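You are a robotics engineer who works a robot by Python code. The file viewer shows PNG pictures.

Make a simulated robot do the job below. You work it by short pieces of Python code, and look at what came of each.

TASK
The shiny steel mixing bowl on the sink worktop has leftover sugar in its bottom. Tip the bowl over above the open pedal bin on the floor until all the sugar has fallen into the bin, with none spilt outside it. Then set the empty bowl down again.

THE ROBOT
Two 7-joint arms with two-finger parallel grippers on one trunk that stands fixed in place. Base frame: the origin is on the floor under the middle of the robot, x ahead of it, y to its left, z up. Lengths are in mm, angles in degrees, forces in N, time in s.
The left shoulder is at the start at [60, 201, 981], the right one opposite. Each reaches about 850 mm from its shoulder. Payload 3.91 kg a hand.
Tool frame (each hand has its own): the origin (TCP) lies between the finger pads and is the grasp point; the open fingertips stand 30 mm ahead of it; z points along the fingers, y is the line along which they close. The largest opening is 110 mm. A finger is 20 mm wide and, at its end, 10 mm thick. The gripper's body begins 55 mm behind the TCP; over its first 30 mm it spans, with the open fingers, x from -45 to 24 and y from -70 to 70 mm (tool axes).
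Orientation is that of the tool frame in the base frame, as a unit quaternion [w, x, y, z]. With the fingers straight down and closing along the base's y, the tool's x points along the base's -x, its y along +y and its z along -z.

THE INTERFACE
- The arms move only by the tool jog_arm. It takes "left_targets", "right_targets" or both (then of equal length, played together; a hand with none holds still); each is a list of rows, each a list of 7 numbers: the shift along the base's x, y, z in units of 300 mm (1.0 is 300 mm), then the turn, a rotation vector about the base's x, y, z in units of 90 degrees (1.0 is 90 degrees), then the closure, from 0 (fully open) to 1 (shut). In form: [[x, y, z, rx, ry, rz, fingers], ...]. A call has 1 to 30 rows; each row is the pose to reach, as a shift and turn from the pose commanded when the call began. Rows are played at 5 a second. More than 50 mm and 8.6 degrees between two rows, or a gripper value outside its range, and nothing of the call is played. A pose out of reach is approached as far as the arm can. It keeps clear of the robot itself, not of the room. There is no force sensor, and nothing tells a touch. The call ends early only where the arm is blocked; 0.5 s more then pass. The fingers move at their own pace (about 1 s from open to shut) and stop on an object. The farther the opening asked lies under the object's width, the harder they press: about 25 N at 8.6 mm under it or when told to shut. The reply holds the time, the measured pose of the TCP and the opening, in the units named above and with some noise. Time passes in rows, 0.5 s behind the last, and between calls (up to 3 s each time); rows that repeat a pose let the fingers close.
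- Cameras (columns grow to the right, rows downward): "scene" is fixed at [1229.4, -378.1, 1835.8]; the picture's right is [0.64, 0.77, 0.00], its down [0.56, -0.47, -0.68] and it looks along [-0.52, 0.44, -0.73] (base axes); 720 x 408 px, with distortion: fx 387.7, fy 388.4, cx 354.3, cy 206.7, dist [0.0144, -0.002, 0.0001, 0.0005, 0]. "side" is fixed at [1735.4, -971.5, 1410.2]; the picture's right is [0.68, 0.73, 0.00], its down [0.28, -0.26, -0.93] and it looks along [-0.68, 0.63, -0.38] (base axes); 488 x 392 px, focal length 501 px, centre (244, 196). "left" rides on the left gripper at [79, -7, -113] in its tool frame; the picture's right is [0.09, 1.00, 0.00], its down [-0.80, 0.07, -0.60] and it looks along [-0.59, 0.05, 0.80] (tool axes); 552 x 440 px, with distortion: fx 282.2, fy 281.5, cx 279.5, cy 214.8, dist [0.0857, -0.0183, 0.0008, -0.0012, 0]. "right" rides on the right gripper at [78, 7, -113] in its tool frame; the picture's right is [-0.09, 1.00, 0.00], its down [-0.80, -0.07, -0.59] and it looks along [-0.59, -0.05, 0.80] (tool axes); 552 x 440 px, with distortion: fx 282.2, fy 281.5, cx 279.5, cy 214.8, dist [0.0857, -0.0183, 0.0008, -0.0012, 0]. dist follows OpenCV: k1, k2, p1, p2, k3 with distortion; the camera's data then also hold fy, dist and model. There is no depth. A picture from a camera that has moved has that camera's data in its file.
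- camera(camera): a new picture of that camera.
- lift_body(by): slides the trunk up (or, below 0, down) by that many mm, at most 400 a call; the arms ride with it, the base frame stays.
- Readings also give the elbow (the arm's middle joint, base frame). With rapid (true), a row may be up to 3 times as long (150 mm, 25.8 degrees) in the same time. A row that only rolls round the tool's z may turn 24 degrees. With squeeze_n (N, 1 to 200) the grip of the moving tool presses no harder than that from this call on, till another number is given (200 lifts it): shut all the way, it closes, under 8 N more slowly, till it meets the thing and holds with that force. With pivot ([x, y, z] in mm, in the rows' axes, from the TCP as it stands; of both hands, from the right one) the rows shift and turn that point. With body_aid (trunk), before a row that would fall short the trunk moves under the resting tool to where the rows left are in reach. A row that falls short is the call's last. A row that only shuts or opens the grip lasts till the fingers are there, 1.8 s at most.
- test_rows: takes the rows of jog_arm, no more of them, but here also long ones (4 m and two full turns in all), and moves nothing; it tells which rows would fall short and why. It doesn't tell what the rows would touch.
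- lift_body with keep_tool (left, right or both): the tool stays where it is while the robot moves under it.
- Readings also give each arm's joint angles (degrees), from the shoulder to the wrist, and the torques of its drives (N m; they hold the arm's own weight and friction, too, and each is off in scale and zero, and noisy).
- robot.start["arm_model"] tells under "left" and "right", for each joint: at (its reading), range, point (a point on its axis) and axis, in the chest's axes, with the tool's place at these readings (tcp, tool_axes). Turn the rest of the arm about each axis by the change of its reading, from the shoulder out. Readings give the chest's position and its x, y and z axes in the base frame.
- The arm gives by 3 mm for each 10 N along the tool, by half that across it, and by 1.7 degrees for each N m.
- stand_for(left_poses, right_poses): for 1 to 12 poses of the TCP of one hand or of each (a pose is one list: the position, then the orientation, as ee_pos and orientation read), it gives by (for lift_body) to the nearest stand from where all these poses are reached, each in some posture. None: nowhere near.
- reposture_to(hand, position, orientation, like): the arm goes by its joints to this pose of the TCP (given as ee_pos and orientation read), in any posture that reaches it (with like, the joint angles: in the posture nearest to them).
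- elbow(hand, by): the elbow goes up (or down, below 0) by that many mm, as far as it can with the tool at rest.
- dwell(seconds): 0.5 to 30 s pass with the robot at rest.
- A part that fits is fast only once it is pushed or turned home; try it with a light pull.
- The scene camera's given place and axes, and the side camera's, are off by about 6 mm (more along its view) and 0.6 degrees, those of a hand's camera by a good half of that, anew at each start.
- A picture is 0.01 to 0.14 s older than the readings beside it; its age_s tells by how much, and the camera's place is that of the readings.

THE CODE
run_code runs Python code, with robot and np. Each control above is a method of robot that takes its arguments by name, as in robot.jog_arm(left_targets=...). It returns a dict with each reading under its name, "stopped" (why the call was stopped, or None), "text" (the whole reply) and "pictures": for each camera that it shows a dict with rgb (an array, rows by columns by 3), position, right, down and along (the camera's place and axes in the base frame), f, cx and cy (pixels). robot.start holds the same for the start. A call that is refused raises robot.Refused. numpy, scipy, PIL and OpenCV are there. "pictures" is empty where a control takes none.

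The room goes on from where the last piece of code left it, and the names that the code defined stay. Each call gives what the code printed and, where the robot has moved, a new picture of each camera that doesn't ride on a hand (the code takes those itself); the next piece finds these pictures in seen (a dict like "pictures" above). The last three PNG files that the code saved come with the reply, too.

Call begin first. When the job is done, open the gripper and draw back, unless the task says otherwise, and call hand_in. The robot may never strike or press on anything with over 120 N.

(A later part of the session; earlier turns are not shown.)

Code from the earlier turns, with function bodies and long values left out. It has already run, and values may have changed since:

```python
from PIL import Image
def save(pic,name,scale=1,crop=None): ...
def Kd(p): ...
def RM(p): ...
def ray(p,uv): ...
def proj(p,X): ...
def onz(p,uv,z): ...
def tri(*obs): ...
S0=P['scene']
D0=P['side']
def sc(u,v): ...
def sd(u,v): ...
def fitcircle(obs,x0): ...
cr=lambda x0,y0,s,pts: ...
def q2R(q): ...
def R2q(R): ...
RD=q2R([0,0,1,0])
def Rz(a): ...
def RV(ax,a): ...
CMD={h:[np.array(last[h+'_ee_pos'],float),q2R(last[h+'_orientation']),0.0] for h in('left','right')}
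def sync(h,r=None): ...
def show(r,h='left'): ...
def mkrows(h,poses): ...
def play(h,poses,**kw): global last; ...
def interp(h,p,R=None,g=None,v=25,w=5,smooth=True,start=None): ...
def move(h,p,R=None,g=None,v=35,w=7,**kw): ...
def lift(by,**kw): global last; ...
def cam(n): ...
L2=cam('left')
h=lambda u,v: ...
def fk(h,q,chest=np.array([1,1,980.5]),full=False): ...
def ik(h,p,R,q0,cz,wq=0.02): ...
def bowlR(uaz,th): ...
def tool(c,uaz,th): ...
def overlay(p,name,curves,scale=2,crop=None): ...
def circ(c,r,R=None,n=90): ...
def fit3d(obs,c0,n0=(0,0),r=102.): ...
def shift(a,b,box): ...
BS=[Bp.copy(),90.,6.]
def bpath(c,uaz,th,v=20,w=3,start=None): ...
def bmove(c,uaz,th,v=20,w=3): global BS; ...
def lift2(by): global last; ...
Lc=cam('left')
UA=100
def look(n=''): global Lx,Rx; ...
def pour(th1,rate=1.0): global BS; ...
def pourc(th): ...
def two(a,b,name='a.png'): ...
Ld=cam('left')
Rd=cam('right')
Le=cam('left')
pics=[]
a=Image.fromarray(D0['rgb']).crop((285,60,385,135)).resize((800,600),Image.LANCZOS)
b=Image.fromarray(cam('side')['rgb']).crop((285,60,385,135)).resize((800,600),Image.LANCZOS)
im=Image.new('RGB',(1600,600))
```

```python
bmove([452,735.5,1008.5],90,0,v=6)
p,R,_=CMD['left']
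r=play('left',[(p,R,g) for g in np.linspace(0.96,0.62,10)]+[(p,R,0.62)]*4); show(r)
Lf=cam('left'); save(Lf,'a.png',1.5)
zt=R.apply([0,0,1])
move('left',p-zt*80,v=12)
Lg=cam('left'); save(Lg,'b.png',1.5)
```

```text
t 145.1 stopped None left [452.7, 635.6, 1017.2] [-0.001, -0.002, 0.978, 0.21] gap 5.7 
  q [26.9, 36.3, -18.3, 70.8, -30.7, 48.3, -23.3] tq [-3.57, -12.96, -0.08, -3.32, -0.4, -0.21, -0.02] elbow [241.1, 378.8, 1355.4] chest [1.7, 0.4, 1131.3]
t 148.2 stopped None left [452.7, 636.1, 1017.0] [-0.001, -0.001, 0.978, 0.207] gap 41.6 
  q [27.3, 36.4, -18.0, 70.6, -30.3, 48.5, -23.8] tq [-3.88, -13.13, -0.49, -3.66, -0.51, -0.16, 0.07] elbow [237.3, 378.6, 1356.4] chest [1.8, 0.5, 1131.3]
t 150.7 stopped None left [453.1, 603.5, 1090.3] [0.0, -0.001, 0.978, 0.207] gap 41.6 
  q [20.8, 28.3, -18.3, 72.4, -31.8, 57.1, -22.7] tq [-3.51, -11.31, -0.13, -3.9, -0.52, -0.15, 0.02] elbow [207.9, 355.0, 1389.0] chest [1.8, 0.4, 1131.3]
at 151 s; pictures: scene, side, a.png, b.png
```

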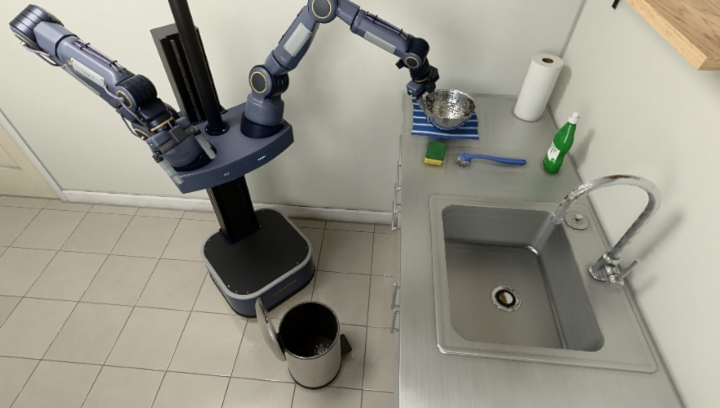

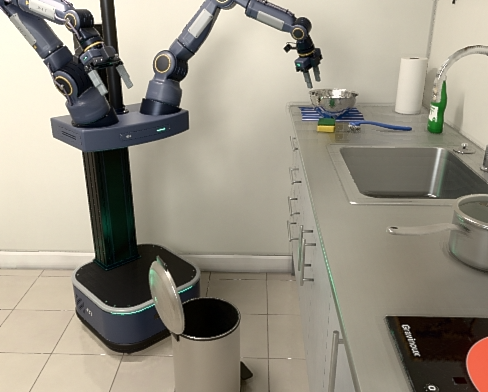

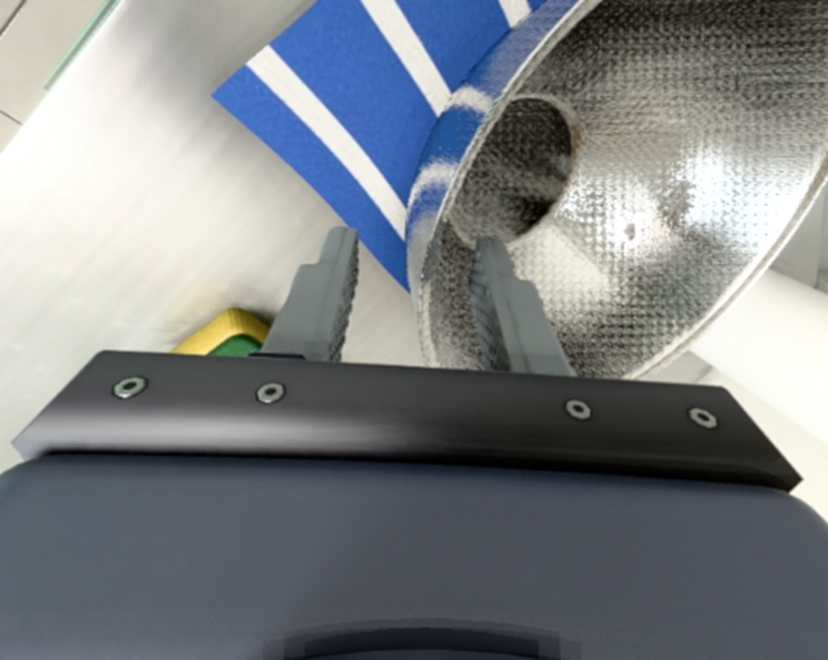

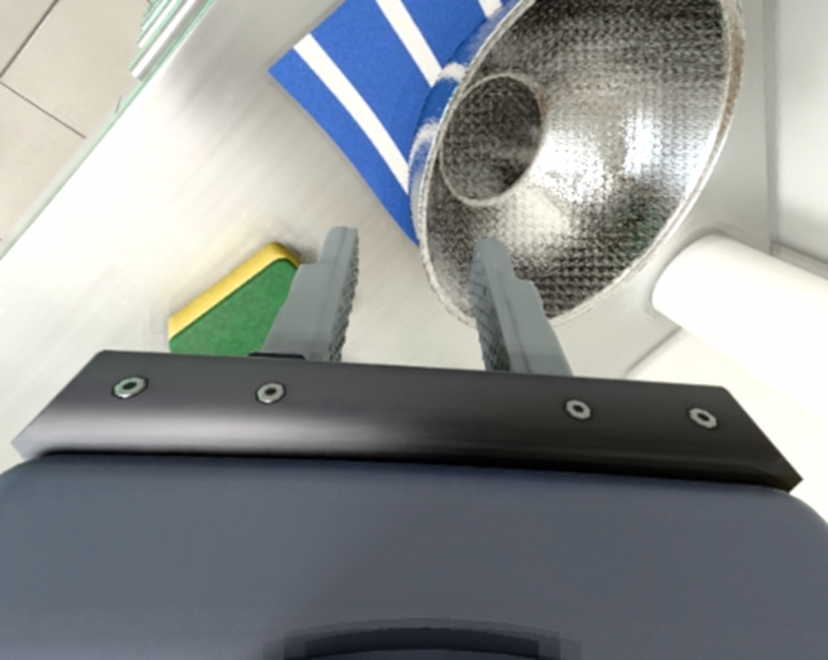

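```python
move('left',[440,610,1140],g=0.0)
move('left',[420,680,1130],Rz(45)*RD)
Lh=cam('left')
im=np.concatenate([L2['rgb'][:260,100:500],Lh['rgb'][:260,100:500]],1)
Image.fromarray(im).resize((1800,585),Image.LANCZOS).save('a.png')
move('left',[340,480,1250],RD)
s=cam('scene')
im=np.concatenate([S0['rgb'][280:408,230:410],s['rgb'][280:408,230:410]],1)
Image.fromarray(im).resize((1800,640),Image.LANCZOS).save('b.png')
im=np.concatenate([S0['rgb'][50:190,390:590],s['rgb'][50:190,390:590]],1)
Image.fromarray(im).resize((1600,560),Image.LANCZOS).save('c.png')
```

```text
t 151.8 stopped None left [441.6, 609.2, 1143.3] [-0.002, -0.002, 0.978, 0.207] gap 109.9 
  q [20.4, 24.6, -17.8, 68.1, -30.9, 64.3, -27.1] tq [-3.79, -10.92, 0.01, -4.11, -0.68, -0.22, 0.11] elbow [189.7, 349.1, 1403.2] chest [1.7, 0.4, 1131.3]
t 154.5 stopped None left [420.3, 681.1, 1127.8] [-0.002, -0.383, 0.924, 0.002] gap 109.9 
  q [42.3, 43.4, -15.6, 26.8, -1.8, 94.9, -7.6] tq [-3.6, -15.28, 0.02, -4.13, 0.03, 0.01, -0.05] elbow [230.3, 429.8, 1306.8] chest [1.7, 0.6, 1131.3]
t 157.6 stopped None left [340.7, 479.7, 1249.9] [0.0, 0.0, 1.0, 0.004] gap 109.9 
  q [20.9, 2.0, -7.3, 76.4, -17.7, 91.6, -30.2] tq [-2.04, -6.79, 1.18, -4.21, -0.07, -0.05, 0.09] elbow [69.4, 320.8, 1449.0] chest [0.1, 0.4, 1130.6]
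at 158 s; pictures: scene, side, a.png, b.png, c.png
```

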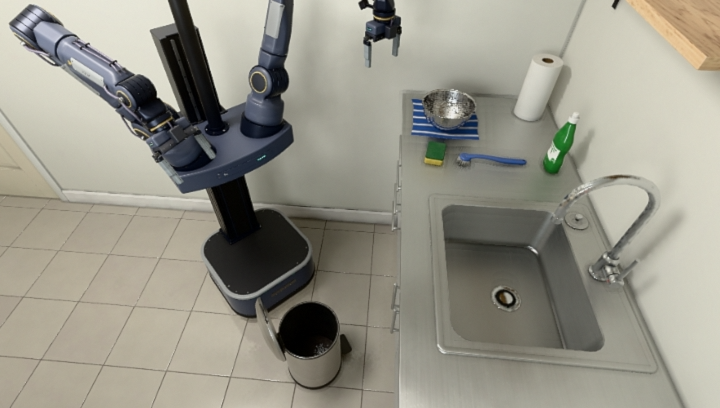

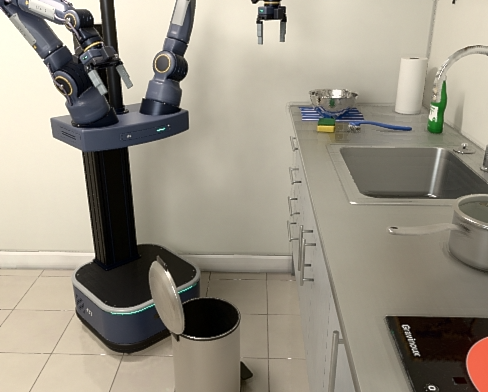

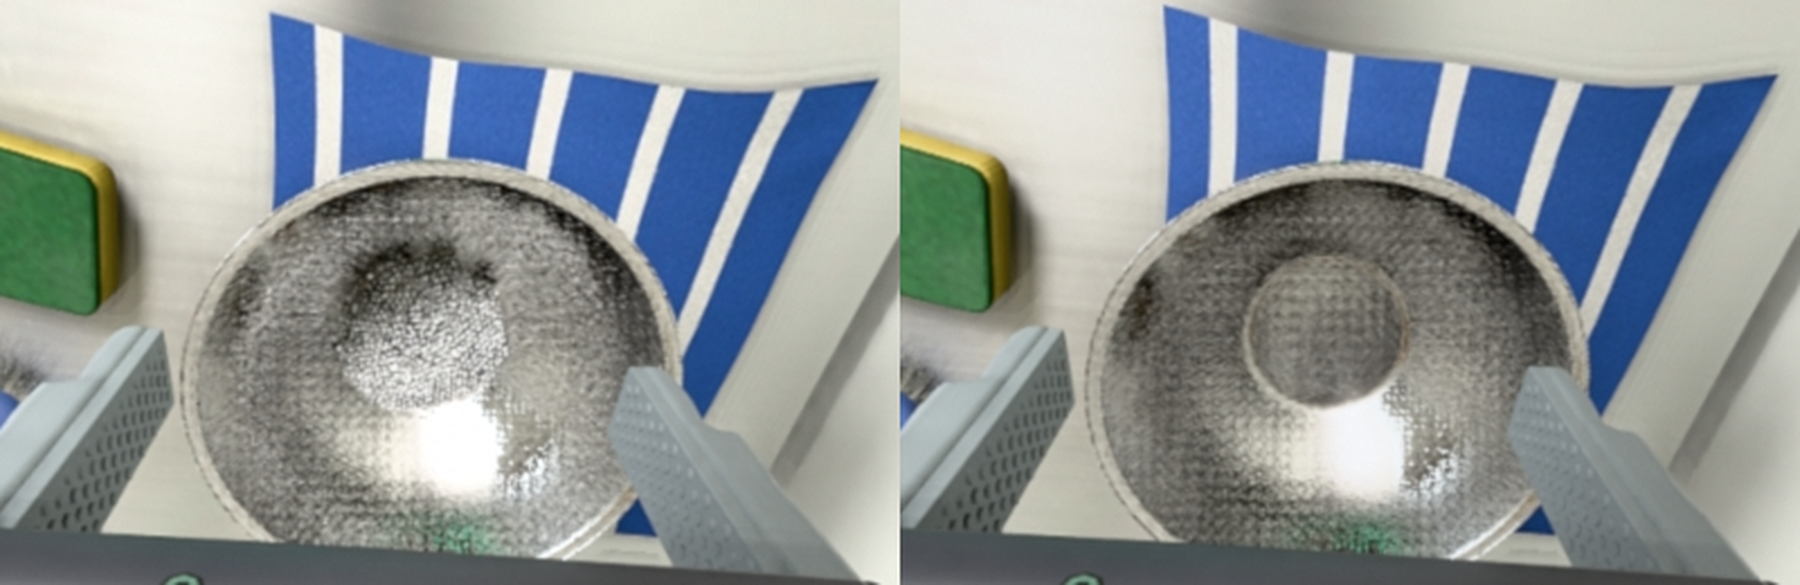

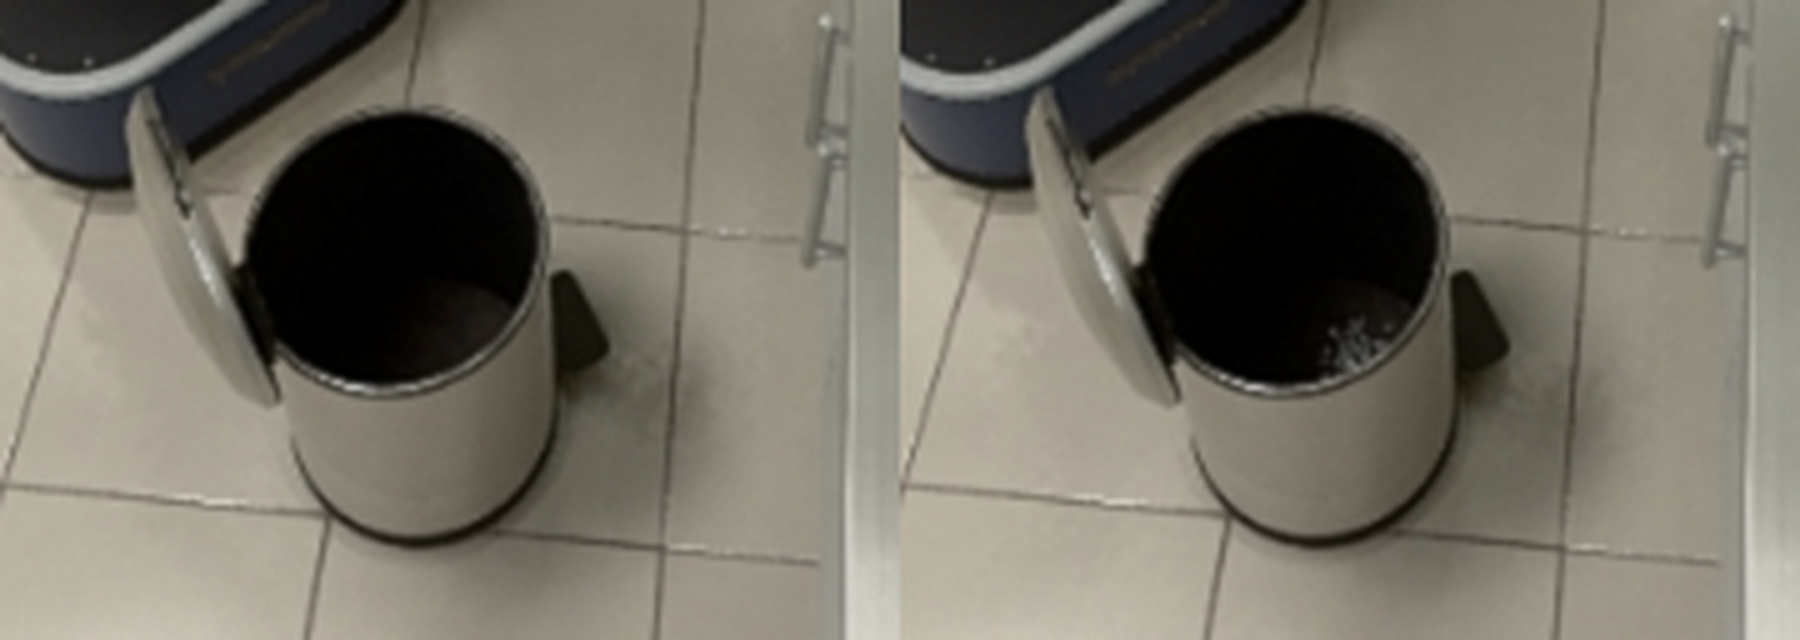

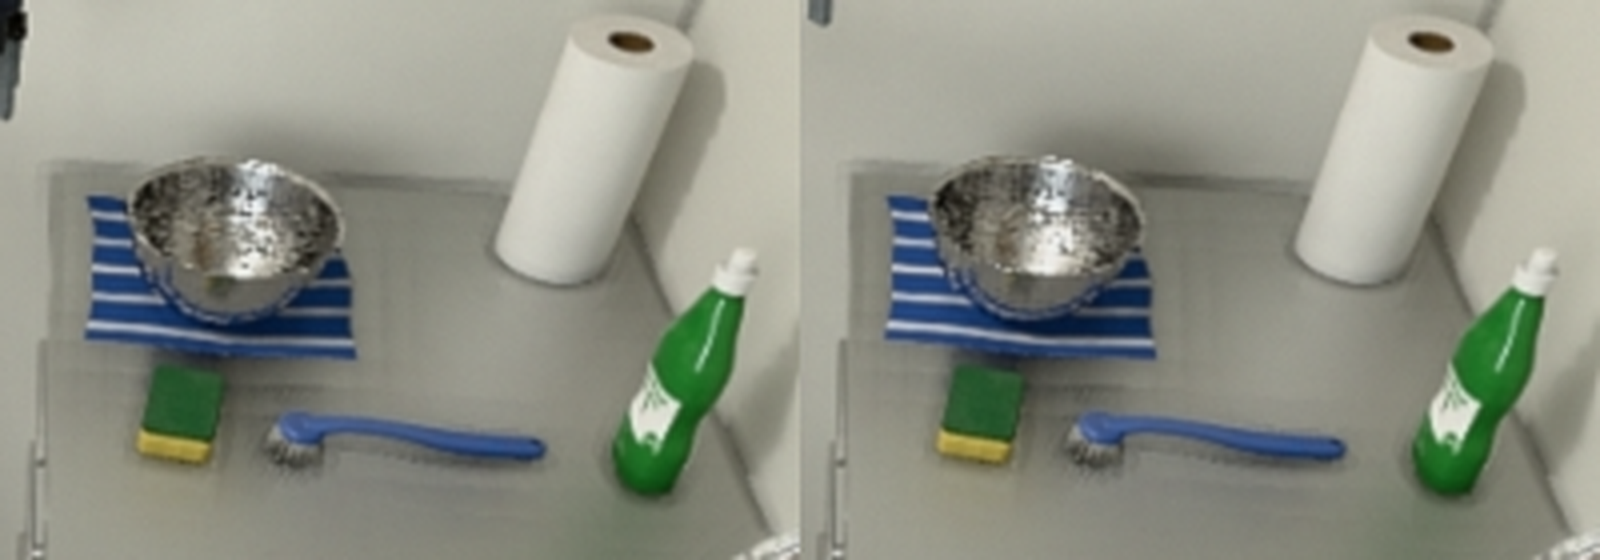

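Request:
hand_in()

```text
Handed in.
```

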